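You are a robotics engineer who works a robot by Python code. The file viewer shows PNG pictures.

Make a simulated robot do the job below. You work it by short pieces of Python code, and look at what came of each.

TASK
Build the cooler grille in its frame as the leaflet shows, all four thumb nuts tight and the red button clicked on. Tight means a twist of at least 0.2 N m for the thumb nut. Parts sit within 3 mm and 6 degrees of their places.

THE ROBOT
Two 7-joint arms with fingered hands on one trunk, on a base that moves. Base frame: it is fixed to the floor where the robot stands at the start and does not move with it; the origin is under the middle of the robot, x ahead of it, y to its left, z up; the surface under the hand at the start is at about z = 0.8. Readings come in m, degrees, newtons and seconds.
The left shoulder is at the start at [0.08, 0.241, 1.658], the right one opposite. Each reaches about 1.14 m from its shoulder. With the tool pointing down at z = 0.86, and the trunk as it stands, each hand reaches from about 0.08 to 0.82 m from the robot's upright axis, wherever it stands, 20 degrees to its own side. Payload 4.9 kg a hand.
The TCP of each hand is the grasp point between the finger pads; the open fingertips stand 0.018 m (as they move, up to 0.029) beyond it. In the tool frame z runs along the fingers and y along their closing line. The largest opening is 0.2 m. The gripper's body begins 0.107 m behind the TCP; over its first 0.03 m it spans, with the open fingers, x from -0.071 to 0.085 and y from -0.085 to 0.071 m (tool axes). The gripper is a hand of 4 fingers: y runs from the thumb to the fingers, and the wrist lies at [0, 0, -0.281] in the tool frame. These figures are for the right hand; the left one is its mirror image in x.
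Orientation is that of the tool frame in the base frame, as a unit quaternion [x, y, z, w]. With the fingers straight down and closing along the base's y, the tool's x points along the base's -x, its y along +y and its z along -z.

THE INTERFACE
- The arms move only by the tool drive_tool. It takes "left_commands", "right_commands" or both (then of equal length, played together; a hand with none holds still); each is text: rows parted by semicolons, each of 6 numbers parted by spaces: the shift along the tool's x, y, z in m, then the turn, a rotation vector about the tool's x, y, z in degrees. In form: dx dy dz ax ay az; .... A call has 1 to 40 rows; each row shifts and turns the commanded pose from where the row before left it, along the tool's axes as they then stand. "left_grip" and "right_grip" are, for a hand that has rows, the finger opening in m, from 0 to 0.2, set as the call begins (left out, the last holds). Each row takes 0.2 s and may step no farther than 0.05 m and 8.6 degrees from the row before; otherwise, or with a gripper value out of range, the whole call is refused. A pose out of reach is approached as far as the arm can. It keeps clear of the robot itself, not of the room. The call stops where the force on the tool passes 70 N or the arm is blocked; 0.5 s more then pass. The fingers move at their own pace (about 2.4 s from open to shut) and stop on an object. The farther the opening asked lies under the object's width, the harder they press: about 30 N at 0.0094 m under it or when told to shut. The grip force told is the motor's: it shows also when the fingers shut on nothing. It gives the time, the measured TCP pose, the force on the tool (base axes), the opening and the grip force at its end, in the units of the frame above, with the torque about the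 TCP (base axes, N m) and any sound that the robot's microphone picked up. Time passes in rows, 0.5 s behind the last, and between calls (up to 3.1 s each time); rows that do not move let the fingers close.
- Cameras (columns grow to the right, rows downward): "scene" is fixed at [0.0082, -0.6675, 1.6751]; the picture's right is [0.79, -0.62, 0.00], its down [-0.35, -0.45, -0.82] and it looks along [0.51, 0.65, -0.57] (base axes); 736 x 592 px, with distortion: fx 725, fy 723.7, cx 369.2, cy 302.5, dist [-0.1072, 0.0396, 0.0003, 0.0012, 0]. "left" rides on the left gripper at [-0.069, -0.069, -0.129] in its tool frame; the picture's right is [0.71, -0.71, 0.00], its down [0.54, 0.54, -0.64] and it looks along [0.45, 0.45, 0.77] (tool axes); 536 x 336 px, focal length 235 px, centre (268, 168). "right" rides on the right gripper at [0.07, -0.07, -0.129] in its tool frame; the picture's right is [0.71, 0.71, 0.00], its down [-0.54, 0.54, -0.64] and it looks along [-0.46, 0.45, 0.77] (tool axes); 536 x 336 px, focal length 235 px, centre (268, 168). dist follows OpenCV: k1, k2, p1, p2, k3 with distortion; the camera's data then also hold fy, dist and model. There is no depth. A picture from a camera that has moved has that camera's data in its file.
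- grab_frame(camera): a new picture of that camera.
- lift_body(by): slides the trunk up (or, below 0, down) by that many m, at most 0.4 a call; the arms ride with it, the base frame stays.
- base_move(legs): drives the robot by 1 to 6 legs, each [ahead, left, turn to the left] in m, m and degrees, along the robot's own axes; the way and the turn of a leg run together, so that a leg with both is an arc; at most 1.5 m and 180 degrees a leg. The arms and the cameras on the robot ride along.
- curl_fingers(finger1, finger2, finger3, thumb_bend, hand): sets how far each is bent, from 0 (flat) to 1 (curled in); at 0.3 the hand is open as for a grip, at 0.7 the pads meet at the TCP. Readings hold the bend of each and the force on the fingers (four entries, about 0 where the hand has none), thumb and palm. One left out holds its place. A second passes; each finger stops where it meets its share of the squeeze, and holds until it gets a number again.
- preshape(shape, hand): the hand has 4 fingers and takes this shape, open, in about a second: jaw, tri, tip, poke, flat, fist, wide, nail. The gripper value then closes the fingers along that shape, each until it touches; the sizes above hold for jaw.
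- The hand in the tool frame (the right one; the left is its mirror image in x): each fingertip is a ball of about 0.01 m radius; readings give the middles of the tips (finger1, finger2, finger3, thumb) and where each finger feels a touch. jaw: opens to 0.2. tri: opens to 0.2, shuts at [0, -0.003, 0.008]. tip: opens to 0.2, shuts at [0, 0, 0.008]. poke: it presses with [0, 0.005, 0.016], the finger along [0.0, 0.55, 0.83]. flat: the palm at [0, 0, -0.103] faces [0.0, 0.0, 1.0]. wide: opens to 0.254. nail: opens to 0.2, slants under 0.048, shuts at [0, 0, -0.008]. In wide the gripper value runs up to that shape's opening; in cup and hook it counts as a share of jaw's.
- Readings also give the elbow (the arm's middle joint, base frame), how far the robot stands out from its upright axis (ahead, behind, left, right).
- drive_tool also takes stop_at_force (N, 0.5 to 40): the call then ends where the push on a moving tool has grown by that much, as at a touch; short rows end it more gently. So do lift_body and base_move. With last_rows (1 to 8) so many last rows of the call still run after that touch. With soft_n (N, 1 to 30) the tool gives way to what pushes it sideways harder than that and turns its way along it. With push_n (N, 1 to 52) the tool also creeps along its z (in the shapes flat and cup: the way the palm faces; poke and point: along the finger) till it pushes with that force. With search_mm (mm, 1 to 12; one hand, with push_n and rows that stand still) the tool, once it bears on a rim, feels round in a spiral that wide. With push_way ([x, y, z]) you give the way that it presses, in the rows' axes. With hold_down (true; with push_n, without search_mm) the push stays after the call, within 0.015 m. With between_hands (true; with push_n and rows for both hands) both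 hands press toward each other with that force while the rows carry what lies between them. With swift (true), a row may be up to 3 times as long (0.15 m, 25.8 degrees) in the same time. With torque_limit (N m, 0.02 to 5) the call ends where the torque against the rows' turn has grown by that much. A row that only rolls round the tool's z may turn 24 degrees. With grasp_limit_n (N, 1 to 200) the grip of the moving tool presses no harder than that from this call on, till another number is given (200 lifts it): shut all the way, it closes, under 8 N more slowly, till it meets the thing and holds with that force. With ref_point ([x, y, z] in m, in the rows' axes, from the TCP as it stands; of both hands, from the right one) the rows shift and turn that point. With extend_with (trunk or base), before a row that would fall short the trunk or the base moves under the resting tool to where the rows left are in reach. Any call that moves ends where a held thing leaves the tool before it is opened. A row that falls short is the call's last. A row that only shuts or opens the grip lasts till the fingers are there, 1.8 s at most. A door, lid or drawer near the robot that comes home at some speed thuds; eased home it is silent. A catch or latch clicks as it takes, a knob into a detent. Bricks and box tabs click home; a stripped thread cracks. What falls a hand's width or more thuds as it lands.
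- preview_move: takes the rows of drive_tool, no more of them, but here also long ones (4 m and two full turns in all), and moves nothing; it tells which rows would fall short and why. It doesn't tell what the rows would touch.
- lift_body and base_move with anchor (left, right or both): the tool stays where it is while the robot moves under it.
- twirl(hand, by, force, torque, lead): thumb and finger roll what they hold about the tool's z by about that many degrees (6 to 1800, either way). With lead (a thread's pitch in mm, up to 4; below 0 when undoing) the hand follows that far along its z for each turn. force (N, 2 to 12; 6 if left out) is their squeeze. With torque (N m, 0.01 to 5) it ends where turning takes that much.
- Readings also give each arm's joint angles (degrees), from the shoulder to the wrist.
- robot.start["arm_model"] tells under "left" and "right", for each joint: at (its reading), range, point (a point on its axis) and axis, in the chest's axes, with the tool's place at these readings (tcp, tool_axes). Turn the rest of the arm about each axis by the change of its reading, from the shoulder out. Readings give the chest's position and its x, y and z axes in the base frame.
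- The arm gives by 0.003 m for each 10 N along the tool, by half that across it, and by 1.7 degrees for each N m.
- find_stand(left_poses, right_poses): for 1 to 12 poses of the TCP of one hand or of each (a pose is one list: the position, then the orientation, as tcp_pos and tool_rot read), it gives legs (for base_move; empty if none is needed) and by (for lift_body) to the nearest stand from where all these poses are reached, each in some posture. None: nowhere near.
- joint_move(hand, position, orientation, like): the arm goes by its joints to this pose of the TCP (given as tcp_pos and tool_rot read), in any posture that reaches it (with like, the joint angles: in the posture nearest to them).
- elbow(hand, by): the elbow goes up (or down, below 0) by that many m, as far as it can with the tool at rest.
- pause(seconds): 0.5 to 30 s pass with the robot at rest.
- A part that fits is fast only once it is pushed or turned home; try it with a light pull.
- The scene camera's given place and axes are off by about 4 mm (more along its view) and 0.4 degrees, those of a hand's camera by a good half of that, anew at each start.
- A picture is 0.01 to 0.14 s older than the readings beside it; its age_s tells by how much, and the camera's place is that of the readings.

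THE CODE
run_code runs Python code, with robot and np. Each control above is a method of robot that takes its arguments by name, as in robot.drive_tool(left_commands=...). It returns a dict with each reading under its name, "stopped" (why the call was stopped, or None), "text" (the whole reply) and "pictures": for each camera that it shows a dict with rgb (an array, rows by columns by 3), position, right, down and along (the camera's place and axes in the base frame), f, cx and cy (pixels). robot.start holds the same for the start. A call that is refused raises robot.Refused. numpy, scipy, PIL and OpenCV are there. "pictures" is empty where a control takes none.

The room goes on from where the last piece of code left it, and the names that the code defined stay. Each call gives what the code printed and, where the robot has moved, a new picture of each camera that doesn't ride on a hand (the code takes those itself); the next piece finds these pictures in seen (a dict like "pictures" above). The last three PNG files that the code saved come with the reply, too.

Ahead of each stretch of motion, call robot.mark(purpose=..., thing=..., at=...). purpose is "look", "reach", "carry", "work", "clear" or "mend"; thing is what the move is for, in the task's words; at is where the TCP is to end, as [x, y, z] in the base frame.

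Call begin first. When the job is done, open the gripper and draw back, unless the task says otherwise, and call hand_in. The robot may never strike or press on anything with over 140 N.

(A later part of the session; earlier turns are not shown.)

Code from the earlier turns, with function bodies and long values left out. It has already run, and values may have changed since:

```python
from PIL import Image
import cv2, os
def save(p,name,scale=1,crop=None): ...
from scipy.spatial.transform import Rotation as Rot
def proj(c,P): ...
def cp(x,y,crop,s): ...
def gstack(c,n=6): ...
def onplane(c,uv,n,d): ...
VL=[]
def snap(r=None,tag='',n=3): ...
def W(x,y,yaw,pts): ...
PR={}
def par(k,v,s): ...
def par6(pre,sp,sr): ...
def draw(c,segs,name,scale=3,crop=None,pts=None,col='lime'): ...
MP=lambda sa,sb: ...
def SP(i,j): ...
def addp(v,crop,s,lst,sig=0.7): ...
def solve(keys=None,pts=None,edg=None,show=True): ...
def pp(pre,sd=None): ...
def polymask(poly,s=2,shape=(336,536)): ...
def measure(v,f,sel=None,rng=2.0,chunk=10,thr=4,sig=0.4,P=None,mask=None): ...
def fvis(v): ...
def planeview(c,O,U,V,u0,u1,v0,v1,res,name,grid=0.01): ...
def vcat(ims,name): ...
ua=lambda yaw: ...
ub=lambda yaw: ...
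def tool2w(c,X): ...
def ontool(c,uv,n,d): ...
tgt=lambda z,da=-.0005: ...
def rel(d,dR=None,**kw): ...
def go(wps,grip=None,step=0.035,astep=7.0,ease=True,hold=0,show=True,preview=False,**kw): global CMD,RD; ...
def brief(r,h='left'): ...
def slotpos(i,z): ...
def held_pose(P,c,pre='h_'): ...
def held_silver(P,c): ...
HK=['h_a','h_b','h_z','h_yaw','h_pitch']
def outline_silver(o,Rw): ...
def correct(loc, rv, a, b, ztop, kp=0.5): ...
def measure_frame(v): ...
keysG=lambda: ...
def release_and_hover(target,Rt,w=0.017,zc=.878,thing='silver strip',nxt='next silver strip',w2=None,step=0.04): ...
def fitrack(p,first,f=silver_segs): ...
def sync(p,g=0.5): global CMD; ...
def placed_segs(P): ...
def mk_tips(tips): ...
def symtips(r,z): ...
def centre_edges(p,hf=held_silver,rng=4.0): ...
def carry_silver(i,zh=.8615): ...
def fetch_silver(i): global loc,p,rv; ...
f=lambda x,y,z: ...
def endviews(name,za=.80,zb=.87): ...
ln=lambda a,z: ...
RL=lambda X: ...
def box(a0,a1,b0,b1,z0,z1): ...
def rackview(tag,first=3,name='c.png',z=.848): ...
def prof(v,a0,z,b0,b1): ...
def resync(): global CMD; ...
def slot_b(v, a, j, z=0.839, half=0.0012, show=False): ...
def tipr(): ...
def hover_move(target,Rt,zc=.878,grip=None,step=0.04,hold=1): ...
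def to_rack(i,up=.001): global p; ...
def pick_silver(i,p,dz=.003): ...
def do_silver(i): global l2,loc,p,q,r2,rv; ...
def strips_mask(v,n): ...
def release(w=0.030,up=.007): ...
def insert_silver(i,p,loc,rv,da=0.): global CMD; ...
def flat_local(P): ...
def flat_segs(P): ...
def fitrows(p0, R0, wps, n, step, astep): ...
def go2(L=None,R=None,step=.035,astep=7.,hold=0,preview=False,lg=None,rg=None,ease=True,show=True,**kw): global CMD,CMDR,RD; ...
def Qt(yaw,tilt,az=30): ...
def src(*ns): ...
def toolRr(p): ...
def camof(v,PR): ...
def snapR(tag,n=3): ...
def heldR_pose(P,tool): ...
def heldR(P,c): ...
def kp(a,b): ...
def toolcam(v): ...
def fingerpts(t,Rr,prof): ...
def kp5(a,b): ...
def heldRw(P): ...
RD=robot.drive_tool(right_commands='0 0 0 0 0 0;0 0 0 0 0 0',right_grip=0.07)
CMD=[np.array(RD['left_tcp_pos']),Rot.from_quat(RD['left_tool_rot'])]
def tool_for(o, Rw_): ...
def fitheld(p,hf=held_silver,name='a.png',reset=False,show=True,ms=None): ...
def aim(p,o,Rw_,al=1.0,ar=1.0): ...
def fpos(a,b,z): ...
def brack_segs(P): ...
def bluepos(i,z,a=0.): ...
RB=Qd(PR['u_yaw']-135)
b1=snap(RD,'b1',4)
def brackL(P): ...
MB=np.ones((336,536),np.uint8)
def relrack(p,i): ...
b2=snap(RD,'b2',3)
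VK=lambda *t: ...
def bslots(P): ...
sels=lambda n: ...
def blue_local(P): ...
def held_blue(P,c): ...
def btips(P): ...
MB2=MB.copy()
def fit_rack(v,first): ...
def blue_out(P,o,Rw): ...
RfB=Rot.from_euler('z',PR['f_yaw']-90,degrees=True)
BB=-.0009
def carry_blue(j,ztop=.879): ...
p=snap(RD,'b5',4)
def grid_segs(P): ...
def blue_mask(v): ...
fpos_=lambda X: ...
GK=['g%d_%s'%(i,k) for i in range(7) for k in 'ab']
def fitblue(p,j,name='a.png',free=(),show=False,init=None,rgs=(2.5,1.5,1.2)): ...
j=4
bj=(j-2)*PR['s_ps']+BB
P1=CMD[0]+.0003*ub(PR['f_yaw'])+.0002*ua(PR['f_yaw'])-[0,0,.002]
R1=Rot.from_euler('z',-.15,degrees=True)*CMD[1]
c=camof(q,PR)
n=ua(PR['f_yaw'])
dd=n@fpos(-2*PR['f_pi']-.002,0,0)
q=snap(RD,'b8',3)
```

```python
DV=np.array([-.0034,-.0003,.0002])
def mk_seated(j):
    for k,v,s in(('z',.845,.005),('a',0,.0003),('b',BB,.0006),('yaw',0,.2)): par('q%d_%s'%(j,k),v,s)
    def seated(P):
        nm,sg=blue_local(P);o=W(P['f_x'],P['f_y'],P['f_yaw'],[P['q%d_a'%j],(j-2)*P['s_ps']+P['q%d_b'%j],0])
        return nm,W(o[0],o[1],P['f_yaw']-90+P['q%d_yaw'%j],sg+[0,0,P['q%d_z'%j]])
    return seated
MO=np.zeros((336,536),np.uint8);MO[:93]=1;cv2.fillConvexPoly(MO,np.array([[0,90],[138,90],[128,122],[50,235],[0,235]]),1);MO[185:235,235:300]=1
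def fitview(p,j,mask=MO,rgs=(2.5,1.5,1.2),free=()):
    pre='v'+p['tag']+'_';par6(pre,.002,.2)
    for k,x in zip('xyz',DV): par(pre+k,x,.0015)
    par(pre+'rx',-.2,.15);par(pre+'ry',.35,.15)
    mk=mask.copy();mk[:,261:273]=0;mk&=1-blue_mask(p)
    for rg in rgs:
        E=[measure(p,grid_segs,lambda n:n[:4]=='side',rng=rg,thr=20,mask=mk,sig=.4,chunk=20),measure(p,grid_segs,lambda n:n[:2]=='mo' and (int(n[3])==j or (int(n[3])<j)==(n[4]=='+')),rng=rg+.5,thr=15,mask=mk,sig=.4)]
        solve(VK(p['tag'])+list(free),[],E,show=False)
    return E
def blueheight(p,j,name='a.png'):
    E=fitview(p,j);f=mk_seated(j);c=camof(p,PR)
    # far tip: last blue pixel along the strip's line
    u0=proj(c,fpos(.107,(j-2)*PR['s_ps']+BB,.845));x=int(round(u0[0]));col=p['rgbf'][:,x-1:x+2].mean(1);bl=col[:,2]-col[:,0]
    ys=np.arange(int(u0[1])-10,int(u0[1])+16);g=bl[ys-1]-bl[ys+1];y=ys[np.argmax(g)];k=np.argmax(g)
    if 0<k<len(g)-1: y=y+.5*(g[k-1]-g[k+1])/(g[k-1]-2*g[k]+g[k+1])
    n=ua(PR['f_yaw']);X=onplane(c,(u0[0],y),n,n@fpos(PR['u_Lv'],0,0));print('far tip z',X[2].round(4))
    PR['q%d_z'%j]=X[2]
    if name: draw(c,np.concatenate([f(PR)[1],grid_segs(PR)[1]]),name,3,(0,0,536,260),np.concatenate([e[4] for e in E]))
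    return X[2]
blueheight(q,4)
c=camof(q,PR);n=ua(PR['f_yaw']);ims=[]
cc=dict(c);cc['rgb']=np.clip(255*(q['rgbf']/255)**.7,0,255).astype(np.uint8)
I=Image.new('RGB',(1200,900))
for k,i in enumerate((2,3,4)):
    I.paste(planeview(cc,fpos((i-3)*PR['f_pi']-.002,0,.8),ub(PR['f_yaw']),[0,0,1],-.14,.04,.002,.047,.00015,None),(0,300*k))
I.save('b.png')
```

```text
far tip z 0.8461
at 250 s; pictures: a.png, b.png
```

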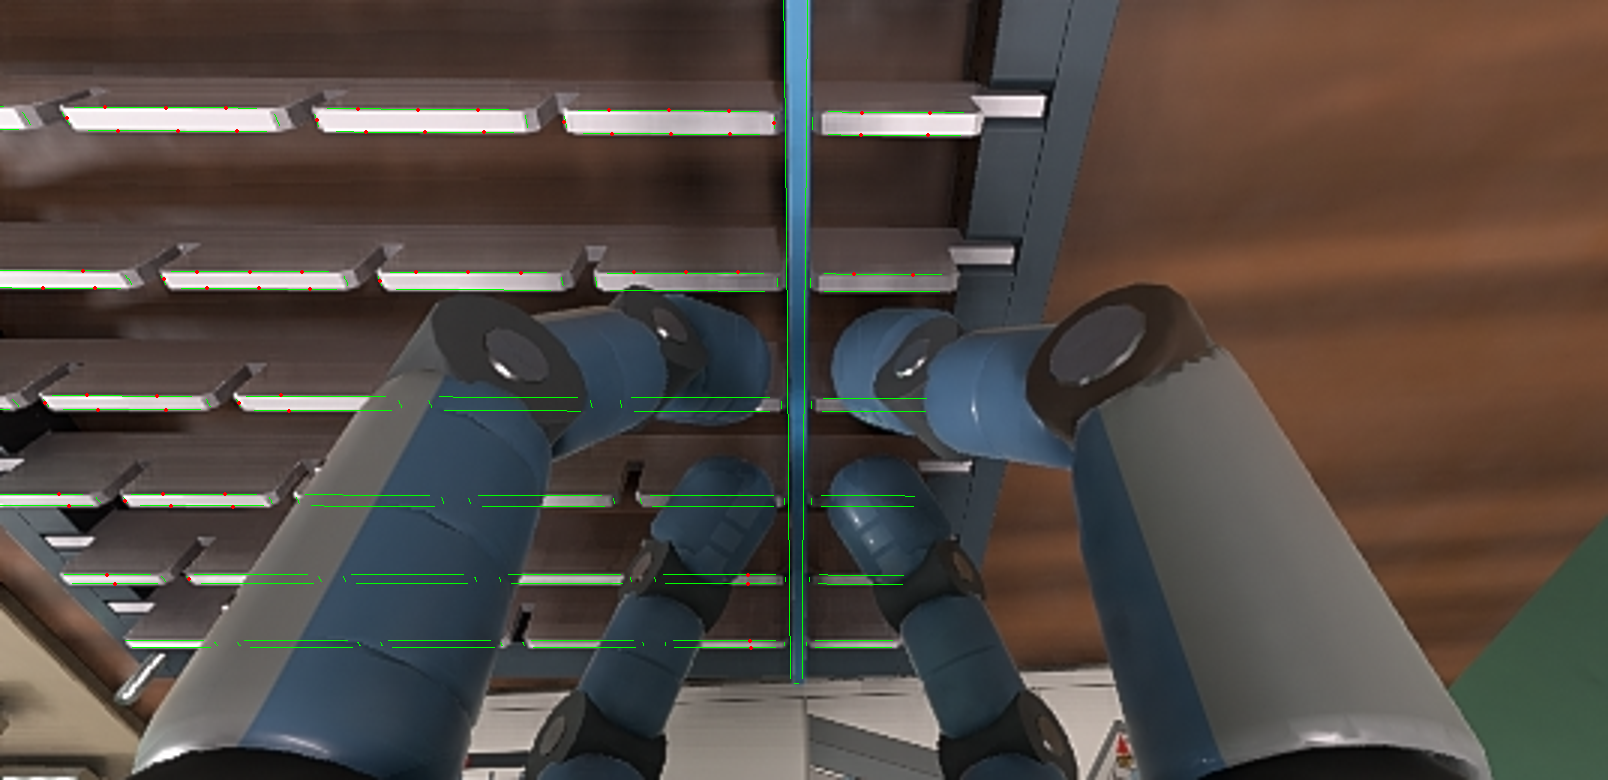

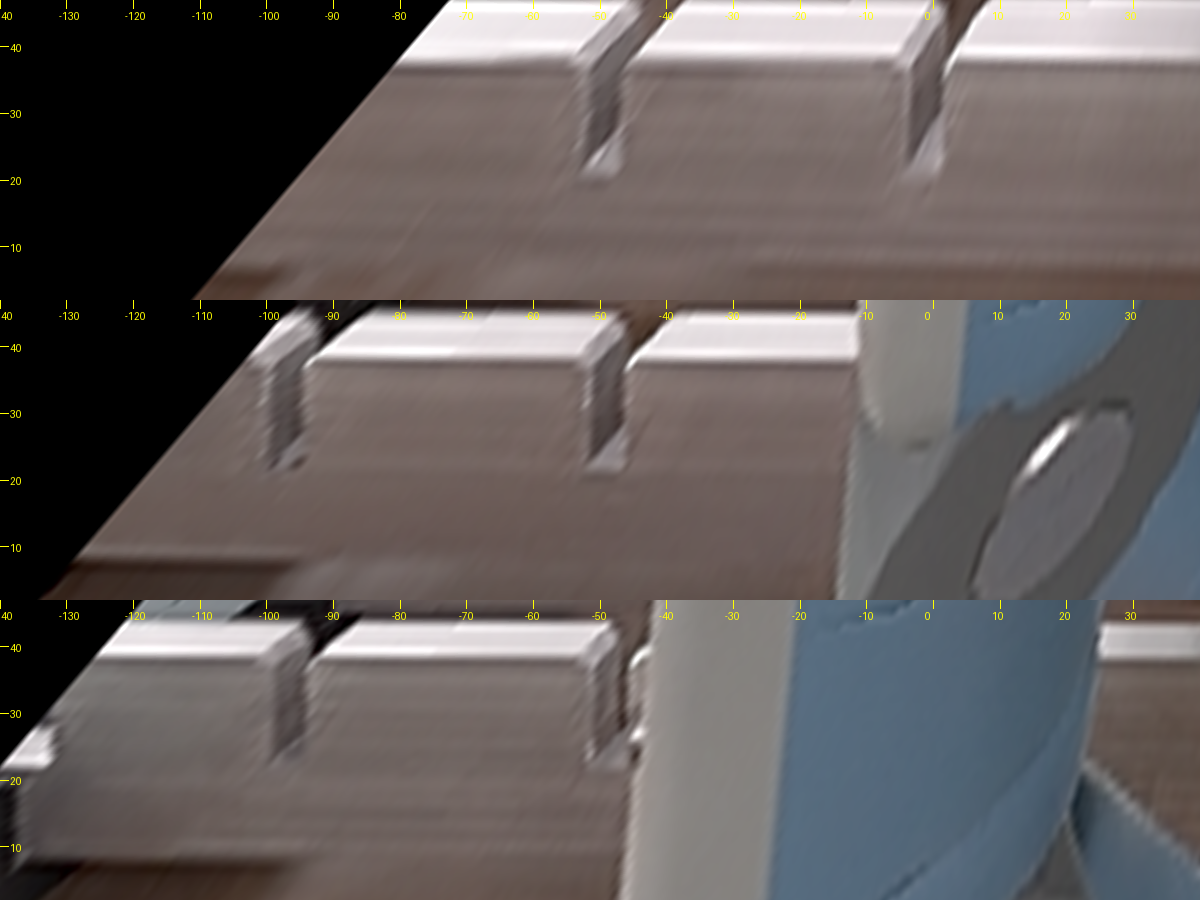

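```python
BLUE=[4]
def to_blue(i):
    robot.mark(purpose='reach',thing='blue strip %d'%(i+1),at=[float(v) for v in bluepos(i,.846)])
    p0=CMD[0].copy();T=bluepos(i,.868)+[-.0015,.0007,0]
    go([(np.r_[p0[:2],.876],CMD[1])],step=.012,ease=False,show=False)
    if 'left_touch' in RD['text']: brief(RD);print('still touching');return None
    go([(np.r_[p0[:2]+[.01,-.03],.888],CMD[1]),(np.r_[T[:2]+[-.012,.035],.888],RB),(T+[0,0,.008],RB),(T,RB)],step=.042,grip=.0175,hold=1,show=False)
    v=snap(RD,'t%d_%d'%(i,len(VL)),3);E=fit_rack(v,i);l,e=relrack(v,i)
    print('tips r',(tipr()*1e3).round(1),len(E[0][2]),len(E[1][2]))
    draw(camof(v,PR),np.concatenate([brackL(PR)[1],bslots(PR)[1]]),'a.png',2,(0,0,536,260),np.concatenate([e[4] for e in E]))
    return v,l,e
def fit_rack(v,first):
    par6('v'+v['tag']+'_',.0008,.1)
    for rg in(3.5,2,1.2):
        E=[measure(v,brackL,lambda n:n[:3]=='top' and int(n[3])>=first,rng=rg,thr=15,mask=MB2,sig=.3),measure(v,bslots,lambda n:int(n[1])>first and n[1] in'34' and n[2:] in('1-','1+','2-','3-'),rng=min(rg,2),thr=6,mask=MB,sig=.4),measure(v,btips,lambda n:n=='t%d'%first,rng=min(rg,2.5),thr=8,sig=.4)]
        solve(VK(v['tag']),[],[e for e in E if len(e[2])],show=False)
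    return E
v,l,e=to_blue(1)
```

```text
err mm [ 0.7 -0.6 -0.2] deg [0.2  0.01 0.19]
   err mm [ 0.4 -1.3 -1.4] deg [ 0.31  0.14 -0.06]
tool rel. strip mm [ 1.4   0.48 22.01] deg [ 0.26  0.05 -0.03]
tips r [18.8 17.7 17.5 19.2] 68 5
at 256 s; pictures: scene, a.png
```

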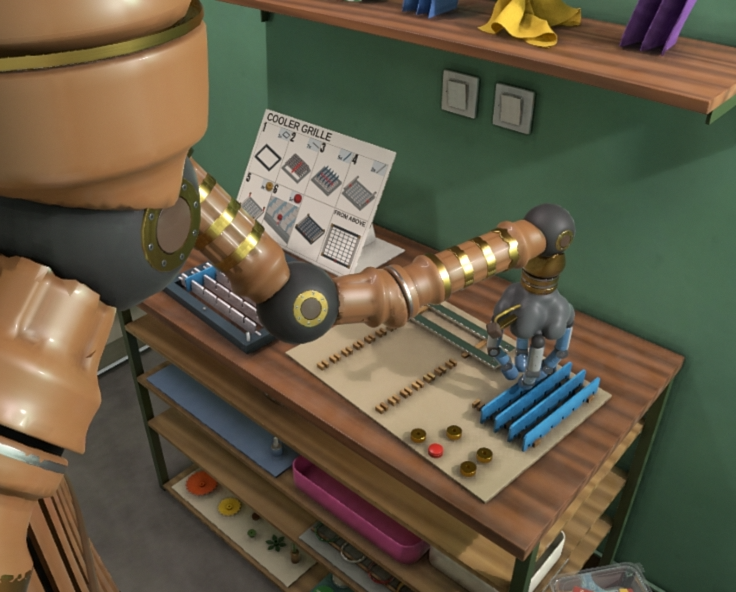

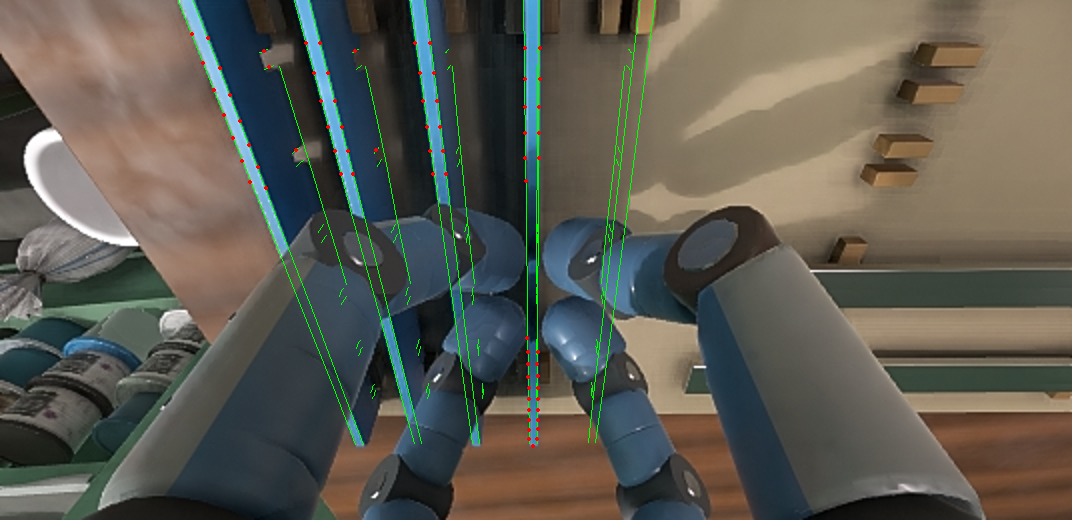

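```python
par('u_bk',-.071,.003)
def bblocks(P):
    nm=[];G=[]
    for i in range(5):
        for s in(-1,1):
            b=(2-i)*P['u_pi'];nm.append('k%d%s'%(i,'-' if s<0 else '+'));G.append([[P['u_bk'],b+s*.0038,.8153],[P['u_bk'],b+s*.0068,.8153]])
    return nm,W(P['u_x'],P['u_y'],P['u_yaw'],np.array(G))
for rg in(3,1.5):
    E=[measure(x,bblocks,lambda n:n in ns,rng=rg,thr=5,sig=.4) for x,ns in((b1,('k0+','k1+','k2+')),(b2,('k0+','k1+','k2+')),(v,('k0+','k0-','k1+','k2+')))];sd=solve(['u_bk'],[],E)
pp('u_bk',sd)
def fit_rack(v,first):
    par6('v'+v['tag']+'_',.0008,.1)
    for rg in(3.5,2,1.2):
        E=[measure(v,brackL,lambda n:n[:3]=='top' and int(n[3])>=first,rng=rg,thr=15,mask=MB2,sig=.3),measure(v,bslots,lambda n:int(n[1])>first and n[1] in'34' and n[2:] in('1-','1+','2-','3-'),rng=min(rg,2),thr=6,mask=MB,sig=.4),measure(v,btips,lambda n:n=='t%d'%first,rng=min(rg,2.5),thr=8,sig=.4),measure(v,bblocks,lambda n:int(n[1])<first,rng=min(rg,2.5),thr=6,sig=.5)]
        solve(VK(v['tag']),[],[e for e in E if len(e[2])],show=False)
    return E
def pick_blue(i,l):
    T=CMD[0]+W(0,0,PR['u_yaw'],-l*[1,1,0]*[.8,.7,0]);T[2]=PR['u_z']+.0022
    go([(np.r_[T[:2],.864],CMD[1]),(T,CMD[1])],step=.006,ease=False,stop_at_force=4,show=False)
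    if RD['stopped']: brief(RD);return False
    v=snap(RD,'u%d_%d'%(i,len(VL)),2);fit_rack(v,i);l,e=relrack(v,i)
    d=W(0,0,PR['u_yaw'],[0,-l[1] if abs(l[1])>.0008 else 0,min(0,.002-l[2]) if l[2]>.0028 else 0])
    go([(CMD[0]+d,CMD[1])],step=.003,ease=False,hold=3,grip=0.,grasp_limit_n=7,show=False)
    ff=np.array(RD['left_finger forces'])[[0,1,2,4]];print('ff',ff)
    if ff.min()<2.5: brief(RD);return False
    v=snap(RD,'w%d_%d'%(i,len(VL)),3);fit_rack(v,i);l,e=relrack(v,i)
    for k,x,s in zip(HK,[0,-l[0],-l[2],0,0],[.003,.0004,.0005,2,.7]): par(k,x,s)
    for rg in(4,2,1.2):
        E=[measure(v,held_blue,lambda n:n=='side',rng=rg,thr=15,mask=MB2,sig=.3)];solve(['h_a','h_yaw'],[],E,show=False)
    pp('h_')
    robot.mark(purpose='carry',thing='blue strip %d'%(i+1),at=[float(x) for x in fpos(0,(2-i)*PR['s_ps'],.852)])
    go([(CMD[0]+[0,0,.002],CMD[1]),(CMD[0]+[0,0,.016],CMD[1])],step=.004,ease=False,grasp_limit_n=12,show=False)
    ff=np.array(RD['left_finger forces'])[[0,1,2,4]];print('ff',ff,RD['left_ft_force'])
    return ff.min()>5 and not RD['stopped']
ok=pick_blue(1,l)
if ok:
    carry_blue(3);p=snap(RD,'c3_%d'%len(VL),3);loc,rv,E=fitblue(p,3)
```

```text
edge b1 bblocks 3 med|r| px 0.48
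 edge b2 bblocks 3 med|r| px 0.47
 edge t1_77 bblocks 4 med|r| px 0.41
 edge b1 bblocks 3 med|r| px 0.4
 edge b2 bblocks 3 med|r| px 0.05
 edge t1_77 bblocks 4 med|r| px 0.49
u_bk=-0.0710(0.0001)
   err mm [ 0.7 -0.7 -0.6] deg [ 0.26  0.25 -0.06]
tool rel. strip mm [0.62 0.16 0.14] deg [ 0.2   0.15 -0.02]
   err mm [ 1.2  0.3 -2. ] deg [ 0.31  0.14 -0.06]
ff [5.  5.6 4.4 6.2]
tool rel. strip mm [ 0.79  0.71 -0.28] deg [ 0.38  0.2  -0.11]
h_a=0.0007  h_b=-0.0008  h_z=0.0003  h_yaw=0.1880  h_pitch=0.0000
   err mm [ 2.  -1.  -2.3] deg [ 0.31  0.14 -0.06]
ff [ 9.8  9.9  9.2 10.5] [-0.1, 0.4, -0.7]
t 265.9  pos [0.6269, 0.5467, 0.8802] F [0.4, 0.2, -0.3] T [-0.02, -0.02, 0.01] w 0.0093 gf 12.0 ff [13.2, 11.8, 11.6, 14.3, 0.0]
   q [6.9, 19.9, 59.1, 97.7, -17.8, -107.5, -96.4] tips [[-12.6, 0.7, 6.7], [0.6, 12.0, 7.5], [11.2, -0.9, 5.9], [-0.7, -12.4, 7.0]]
   >> left_touch: [[-0.0079, -0.004, 0.0073], [0.0041, 0.0065, 0.0065], [0.0069, 0.0026, 0.0067], [-0.0043, -0.0066, 0.0072]]
   err mm [ 2.5 -1.8  1.5] deg [-0.05  0.1  -0.18]
h_a=0.0001  h_b=-0.0006  h_z=0.0007  h_yaw=0.6504  h_pitch=1.2317
vc3_80_x=-0.0031  vc3_80_rx=-0.1408  vc3_80_y=0.0003  vc3_80_ry=0.2652  vc3_80_z=-0.0005  vc3_80_rz=-0.0947
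blue in frame mm [0.85, -1.09, 880.87] rot [-0.19 -0.86  0.19]
at 266 s; pictures: scene, a.png
```

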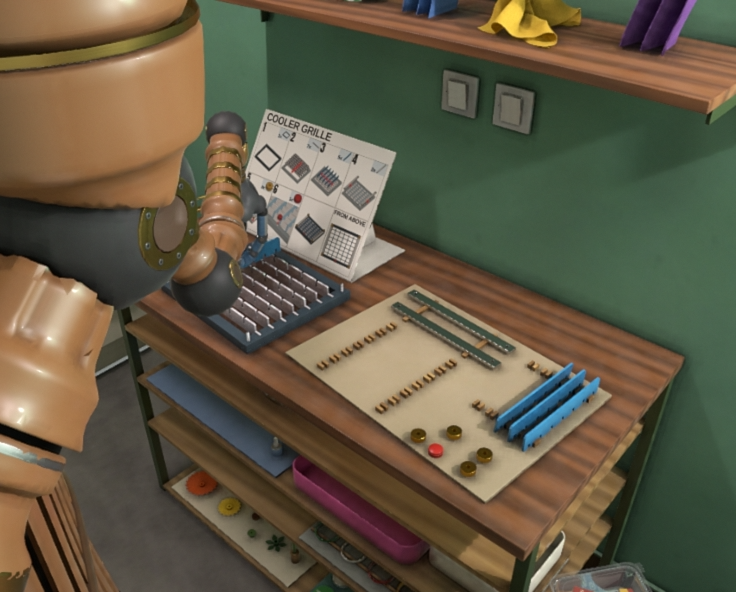

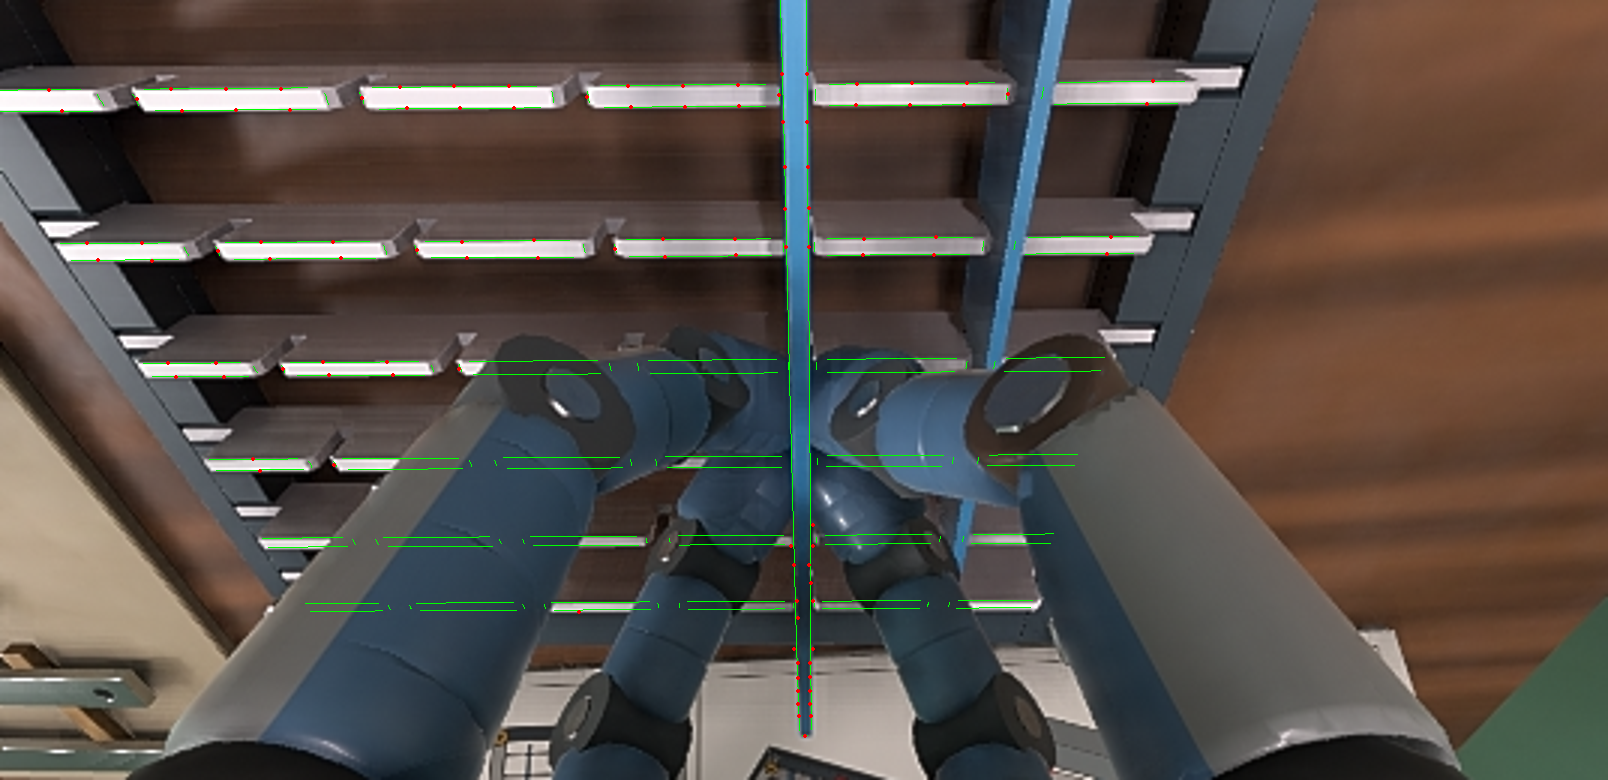

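```python
def side_height(p,j):
    f=mk_seated(j);PR['q%d_z'%j]=.846
    m=np.zeros((336,536),np.uint8);m[:100]=1
    for rg in(2.5,1.2):
        E=[measure(p,f,lambda n:n=='side',rng=rg,thr=8,mask=m,sig=.3)];par('q%d_b'%j,BB,.0002);sd=solve(['q%d_z'%j,'q%d_b'%j],[],E,show=False)
    print('row',j,'near part z %.4f (%.4f) n=%d'%(PR['q%d_z'%j],sd['q%d_z'%j],len(E[0][2])))
side_height(p,4)
def insert_blue(p,j):
    bj=(j-2)*PR['s_ps']+BB
    P1,R1=aim(p,fpos(0,bj,.877),RfB)
    go([(P1,R1),(P1-[0,0,.009],R1)],step=.0025,astep=1.2,ease=False,stop_at_force=4,show=False)
    if RD['stopped']: brief(RD);return False
    q=snap(RD,'d%d_%d'%(j,len(VL)),3);loc,rv,E=fitblue(q,j,name=None)
    if abs(loc[0])>.0025 or abs(loc[1]-BB)>.0025 or abs(rv[2])>.8: return False
    P1=CMD[0]+W(0,0,PR['f_yaw'],[-.8*loc[0],.8*(BB-loc[1]),-.002]);R1=Rot.from_euler('z',-.6*rv[2],degrees=True)*CMD[1]
    go([(P1,R1),(np.r_[P1[:2],P1[2]-(loc[2]-.002-.8485)],R1)],step=.002,ease=False,stop_at_force=5)
    q=snap(RD,'e%d_%d'%(j,len(VL)),3);loc,rv,E=fitblue(q,j)
    return loc[2]<.8565
ok=insert_blue(p,3);print(ok)
if ok:
    robot.mark(purpose='clear',thing='blue strip 2',at=[float(CMD[0][0]),float(CMD[0][1]),.868])
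    print(release(w=.028,up=.012));q=snap(RD,'f3_%d'%len(VL),3);blueheight(q,3,'b.png')
```

```text
row 4 near part z 0.8498 (0.0007) n=12
   err mm [ 0.7 -0.4 -0.5] deg [ 0.08  0.09 -0.  ]
h_a=0.0001  h_b=-0.0006  h_z=0.0008  h_yaw=0.7947  h_pitch=1.4348
vd3_81_x=-0.0026  vd3_81_rx=-0.2894  vd3_81_y=0.0003  vd3_81_ry=0.3595  vd3_81_z=0.0005  vd3_81_rz=-0.1615
blue in frame mm [-0.94, 0.32, 866.33] rot [ 0.05 -0.05  0.33]
t 270.2 STOPPED pos [0.6266, 0.5481, 0.8525] F [-1.6, 0.3, 2.1] T [0.0, 0.0, 0.05] w 0.0097 gf 12.1 ff [13.7, 12.7, 12.1, 14.8, 0.0]
   q [7.1, 19.0, 58.8, 94.4, -17.6, -104.4, -95.2] tips [[-12.6, 0.7, 6.7], [0.6, 12.0, 7.5], [11.8, -1.0, 7.3], [-0.7, -12.4, 7.0]]
   >> left_touch: [[-0.0079, -0.0055, 0.0071], [0.0036, 0.0069, 0.0072], [0.0068, 0.0036, 0.0064], [-0.0043, -0.0085, 0.0078]]
   >> stopped in row 10 (left hand): the force on the tool changed by as much as was asked; the commanded pose now lies on the row's line, as far along as the tool got
   err mm [2.3 0.4 0. ] deg [0.08 0.09 0.2 ]
h_a=0.0001  h_b=-0.0007  h_z=0.0008  h_yaw=0.5265  h_pitch=0.5729
ve3_82_x=-0.0035  ve3_82_rx=-0.1815  ve3_82_y=-0.0008  ve3_82_ry=0.5403  ve3_82_z=-0.0006  ve3_82_rz=-0.1092
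blue in frame mm [-0.36, -0.88, 853.51] rot [0.15 0.94 0.05]
True
   err mm [ 3.3 -0.7 -1. ] deg [0.08 0.09 0.2 ]
   released: r [24.2 24.5 23.6 23.1] ff [0.1, 0.0, 0.1, 0.0, 0.0, 0.0]
True
far tip z 0.8466
at 272 s; pictures: scene, a.png, b.png
```

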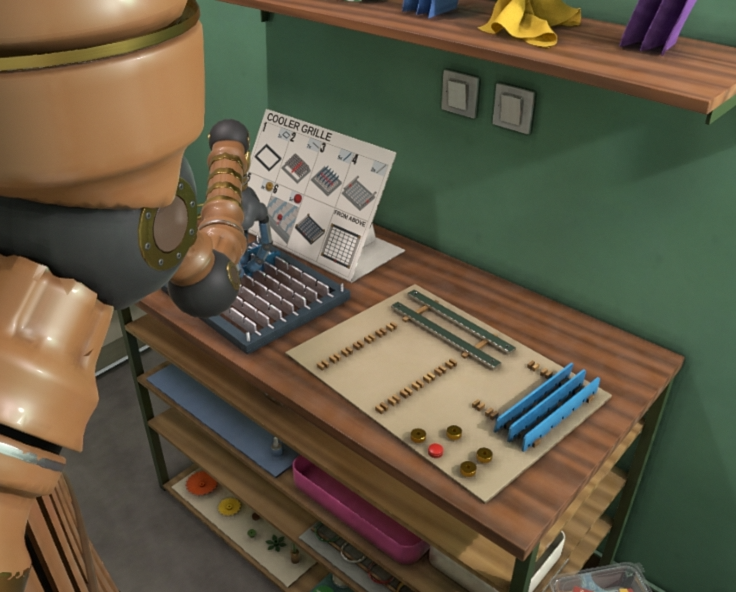

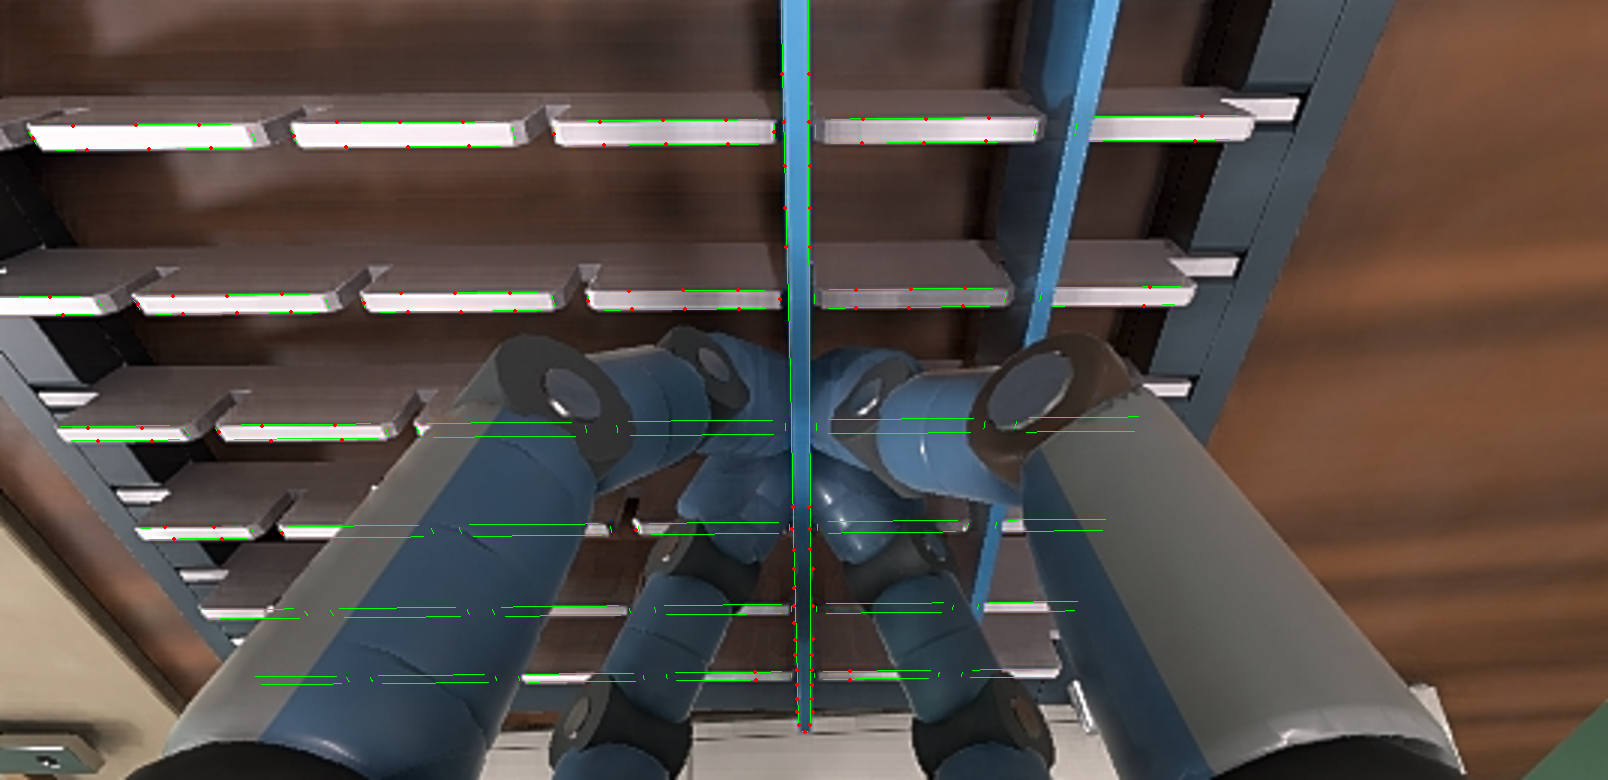

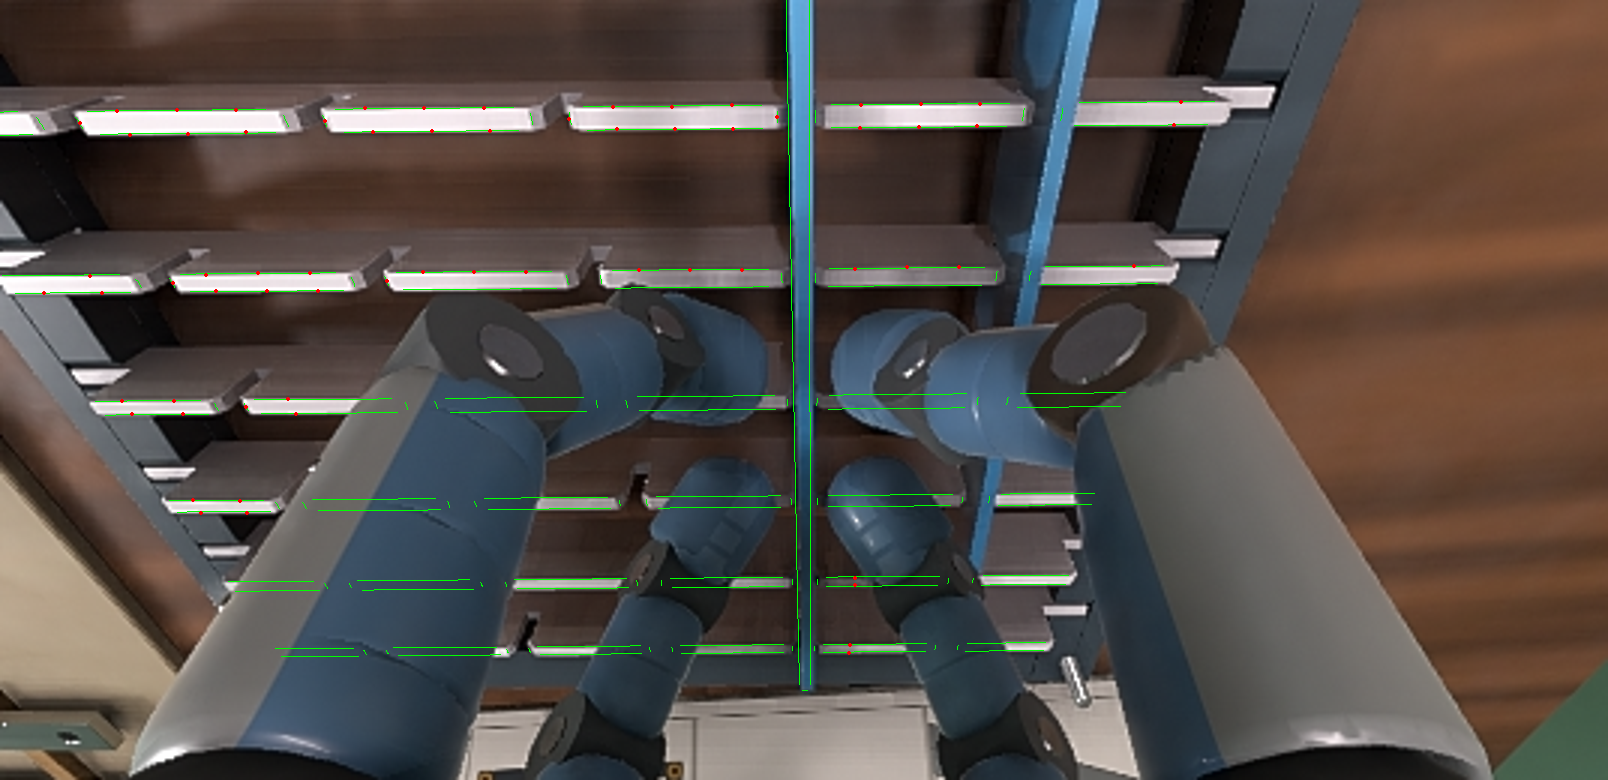

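```python
BLUE=[4,3]
v,l,e=to_blue(2)
sc=gstack('scene',6);sc['cal']='sc'
def blue_world(j,z=.846):
    return blue_out(PR,fpos(0,(j-2)*PR['s_ps']+BB,z),RfB)[:2]
draw(camof(sc,PR),np.concatenate([blue_world(j) for j in BLUE]+[grid_segs(PR)[1][:12]]),'b.png',10,(160,250,270,330));save(sc,'c.png',10,(160,250,270,330))
```

```text
err mm [ 0.9 -0.6 -1.4] deg [ 0.13 -0.01  0.2 ]
   err mm [ 1.2  0.4 -1.7] deg [0.06 0.15 0.04]
tool rel. strip mm [ 2.33  0.17 22.96] deg [0.02 0.16 0.14]
tips r [17.6 18.  17.9 17.7] 43 4
at 277 s; pictures: scene, a.png, b.png, c.png
```

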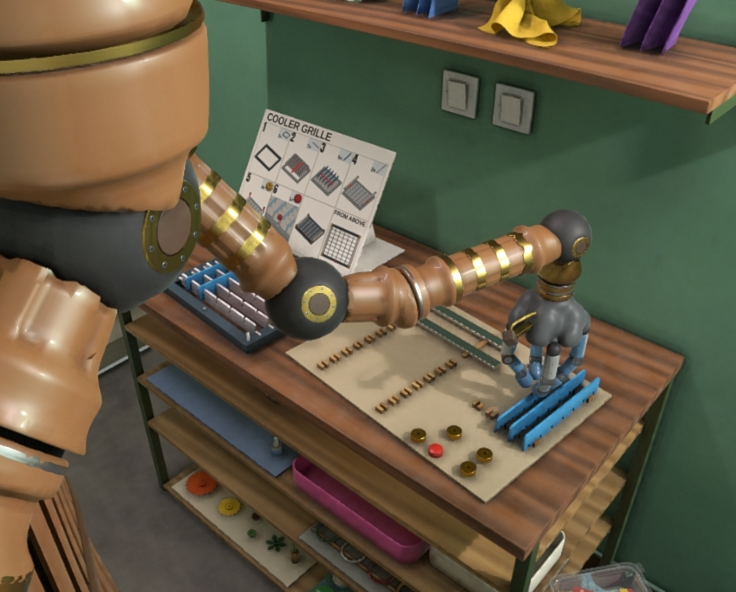

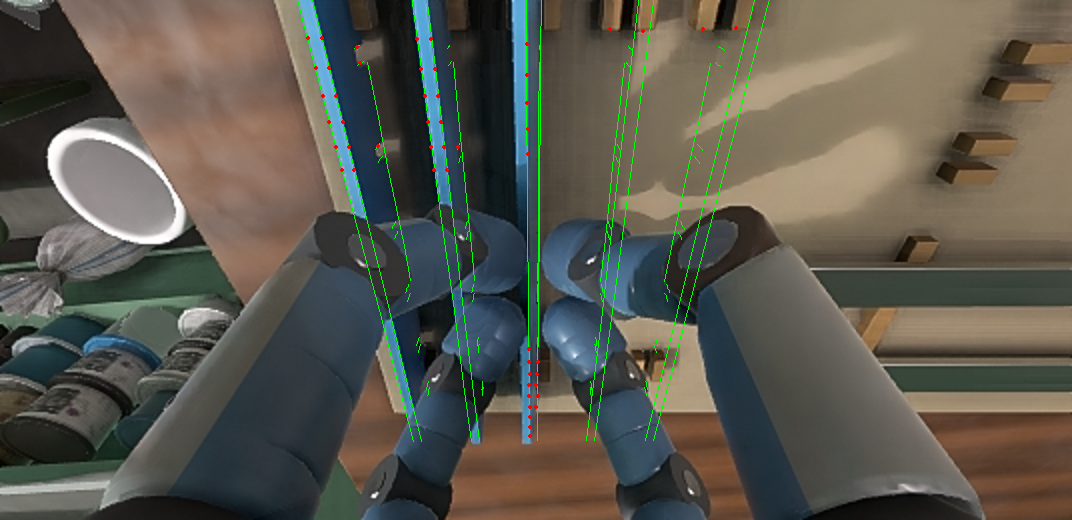

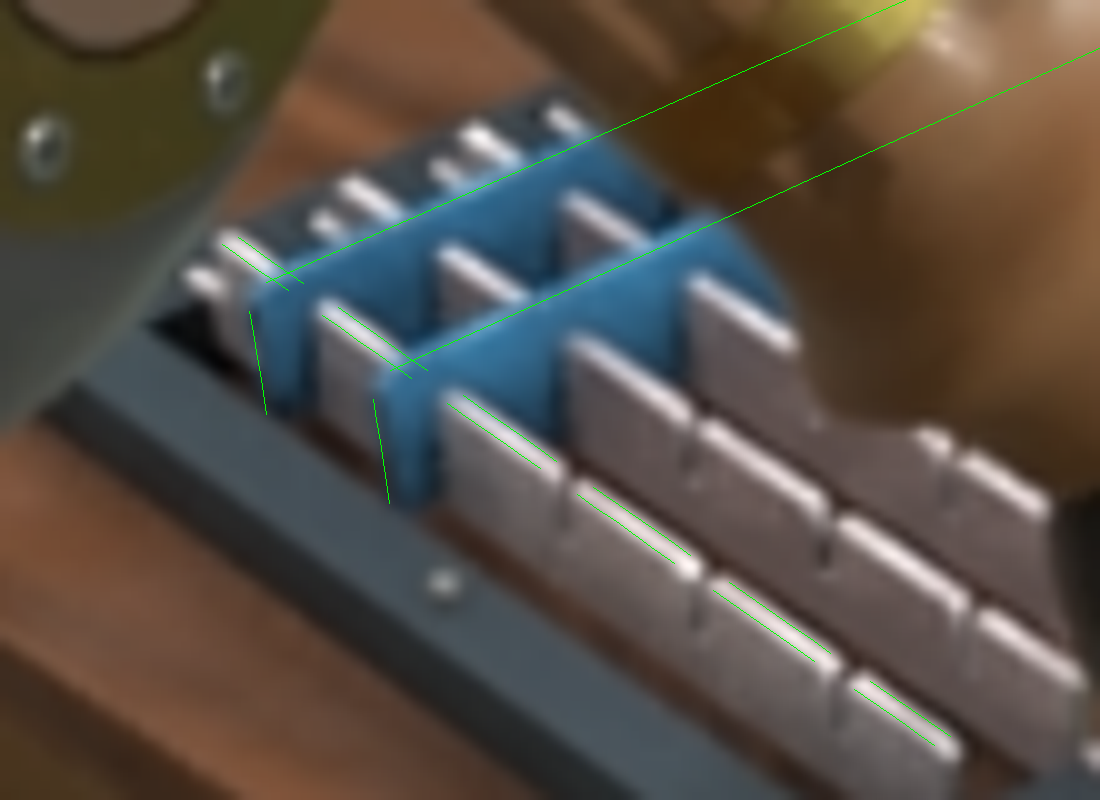

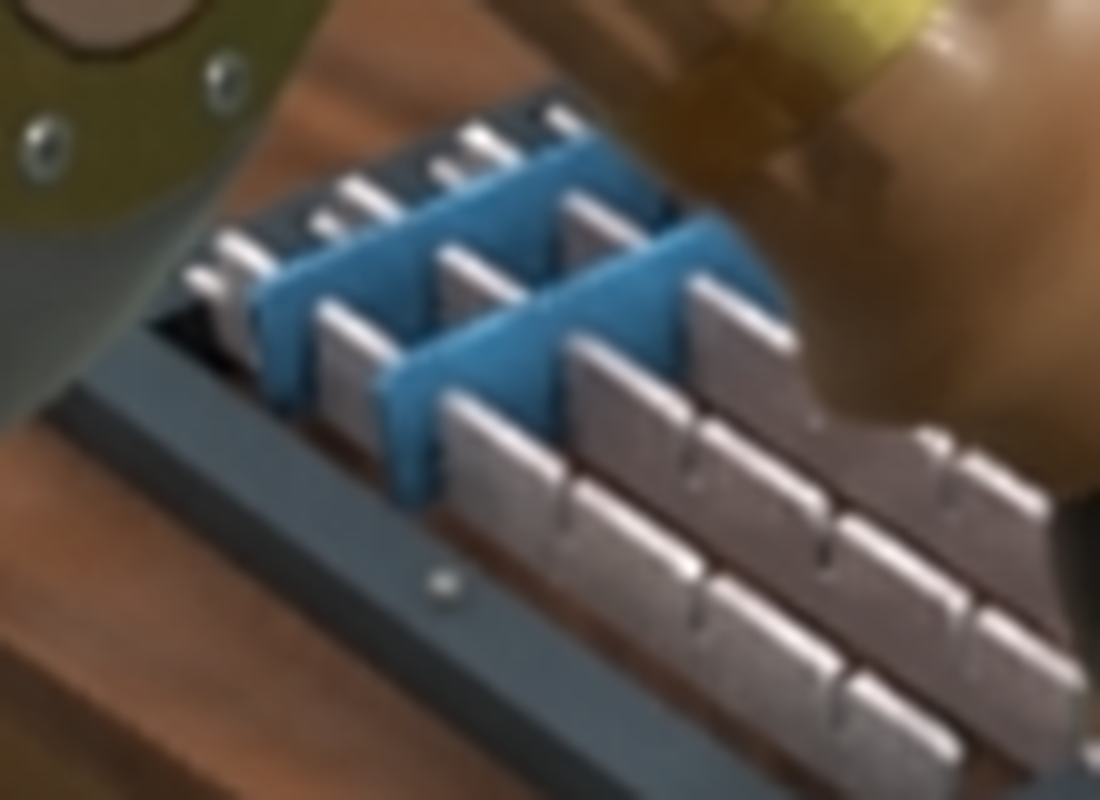

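```python
def lean(v,i):
    c=camof(v,PR);out=[]
    for a0,a1 in((-.06,-.035),(.06,.1)):
        bs=np.arange(-.009,.009,.0001);A,B=np.meshgrid(np.linspace(a0,a1,12),bs)
        X=W(PR['u_x'],PR['u_y'],PR['u_yaw'],np.stack([A,B+(2-i)*PR['u_pi'],np.full_like(A,PR['u_z'])],-1));u=proj(c,X).astype(np.float32)
        pr=cv2.remap(v['rgbf'][...,2]-v['rgbf'][...,0]*.5,u[...,0],u[...,1],cv2.INTER_LINEAR).mean(1)
        s=np.convolve(pr,np.ones(40)/40,'same');out.append(bs[20+np.argmax(s[20:-20])])
    print('top offset mm',np.round(np.array(out)*1e3,2));return np.mean(out)
PR['u2_b']=lean(v,2);par('u2_b',PR['u2_b'],.0005)
E=fit_rack(v,2);lean(v,2);l,e=relrack(v,2)
draw(camof(v,PR),np.concatenate([brackL(PR)[1],bslots(PR)[1]]),'a.png',3,(100,0,400,260),np.concatenate([e[4] for e in E]))
```

```text
top offset mm [-3.7 -3.6]
top offset mm [-3.5 -3.4]
tool rel. strip mm [ 2.15  4.02 23.42] deg [0.03 0.17 0.15]
at 277 s; pictures: a.png
```

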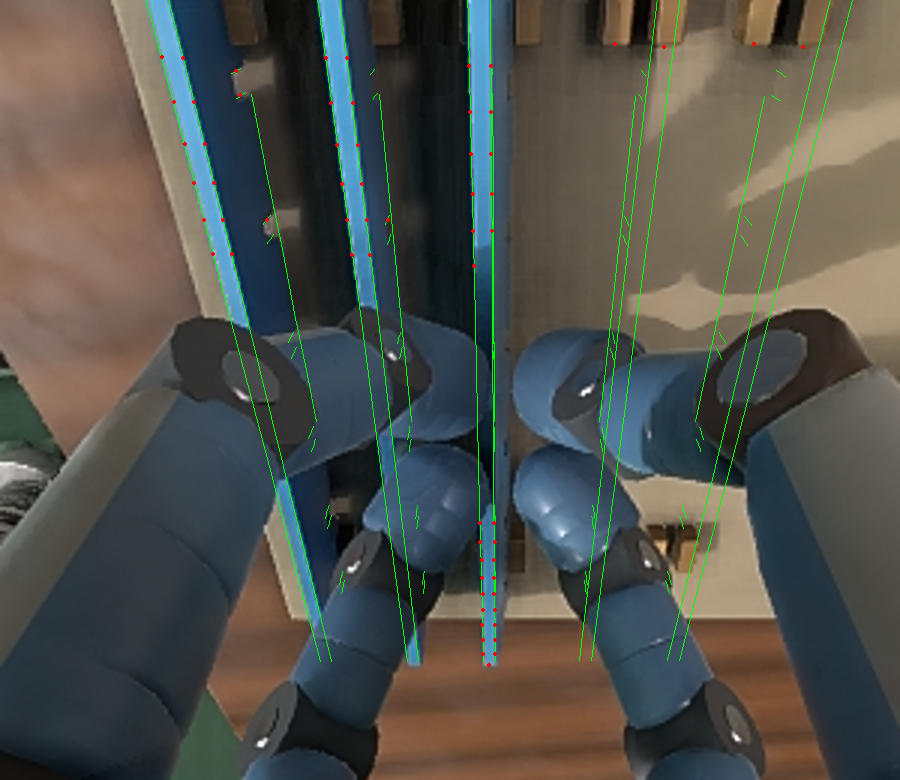

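```python
def pick_blue(i,l,ln=0.):
    # l: tool relative to the (leaning) top; ln: lean of the top
    T=CMD[0]+W(0,0,PR['u_yaw'],-l*[.8,.9,0]);T[2]=CMD[0][2]-(l[2]-.0035);T0=T.copy()
    wp=[(np.r_[T[:2],CMD[0][2]-.002],CMD[1])]
    if ln:
        T=T+W(0,0,PR['u_yaw'],[0,-ln,0]);wp.append((T0+[0,0,.005],CMD[1]))
    go(wp+[(T,CMD[1])],step=.005,ease=False,stop_at_force=4,show=False)
    if RD['stopped']: brief(RD);return False
    v=snap(RD,'u%d_%d'%(i,len(VL)),2);PR['u%d_b'%i]=lean(v,i);fit_rack(v,i);PR['u%d_b'%i]=0.;l,e=relrack(v,i)
    d=W(0,0,PR['u_yaw'],[0,-l[1] if abs(l[1])>.0008 else 0,.0028-l[2] if l[2]>.0036 else 0])
    go([(CMD[0]+d,CMD[1])],step=.003,ease=False,hold=3,grip=0.,grasp_limit_n=7,show=False)
    ff=np.array(RD['left_finger forces'])[[0,1,2,4]];print('ff',ff)
    if ff.min()<2.5: brief(RD);return False
    v=snap(RD,'w%d_%d'%(i,len(VL)),3);PR['u%d_b'%i]=lean(v,i);E=fit_rack(v,i);l,e=relrack(v,i)
    draw(camof(v,PR),np.concatenate([brackL(PR)[1],bslots(PR)[1]]),'b.png',2,(0,0,536,260),np.concatenate([e[4] for e in E]))
    for k,x,s in zip(HK,[0,-l[0],-l[2],0,0],[.003,.0004,.0005,2,.7]): par(k,x,s)
    for rg in(4,2,1.2):
        E=[measure(v,held_blue,lambda n:n=='side',rng=rg,thr=15,mask=MB2,sig=.3)];solve(['h_a','h_yaw'],[],E,show=False)
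    pp('h_')
    robot.mark(purpose='carry',thing='blue strip %d'%(i+1),at=[float(x) for x in fpos(0,(2-i)*PR['s_ps'],.852)])
    go([(CMD[0]+[0,0,.002],CMD[1]),(CMD[0]+[0,0,.016],CMD[1])],step=.004,ease=False,grasp_limit_n=12,show=False)
    ff=np.array(RD['left_finger forces'])[[0,1,2,4]];print('ff',ff,RD['left_ft_force'])
    return ff.min()>5 and not RD['stopped']
ok=pick_blue(2,l,-.0035)
if ok:
    carry_blue(2);p=snap(RD,'c2_%d'%len(VL),3);loc,rv,E=fitblue(p,2)
```

```text
err mm [ 2.1 -0.3 -1.9] deg [0.06 0.15 0.04]
top offset mm [0.4 0.3]
tool rel. strip mm [1.15 0.93 2.78] deg [0.05 0.15 0.09]
   err mm [ 1.9 -0.3 -1.3] deg [0.06 0.15 0.04]
ff [5.5 5.3 4.9 5.2]
top offset mm [-0.5 -0.1]
tool rel. strip mm [0.73 0.3  3.94] deg [ 0.07  0.16 -0.02]
h_a=0.0003  h_b=-0.0007  h_z=-0.0039  h_yaw=0.0901  h_pitch=0.0000
   err mm [ 3.1  0.9 -2.1] deg [0.06 0.15 0.04]
ff [10.6 10.2 10.   9.8] [0.1, -0.2, 0.0]
t 286.6  pos [0.63, 0.4997, 0.8809] F [-0.2, -0.6, -0.8] T [-0.01, -0.01, -0.04] w 0.0115 gf 11.9 ff [13.2, 11.1, 11.8, 12.7, 0.0]
   q [-1.3, 15.4, 60.3, 102.2, -14.5, -109.3, -88.9] tips [[-12.1, -0.4, 6.9], [0.3, 12.0, 5.8], [12.2, -0.6, 7.2], [-0.4, -13.2, 6.2]]
   >> left_touch: [[-0.0073, -0.004, 0.0078], [0.0042, 0.0068, 0.0059], [0.0064, 0.0027, 0.0073], [-0.0037, -0.0077, 0.0074]]
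   err mm [ 0.7 -0.7 -2. ] deg [0.26 0.25 0.23]
h_a=0.0000  h_b=-0.0006  h_z=-0.0035  h_yaw=-0.3942  h_pitch=0.9228
vc2_87_x=-0.0030  vc2_87_rx=-0.1015  vc2_87_y=-0.0003  vc2_87_ry=0.0713  vc2_87_z=0.0007  vc2_87_rz=-0.0001
blue in frame mm [-1.16, -0.31, 878.29] rot [ 0.25 -0.66 -0.27]
at 287 s; pictures: scene, b.png, a.png
```

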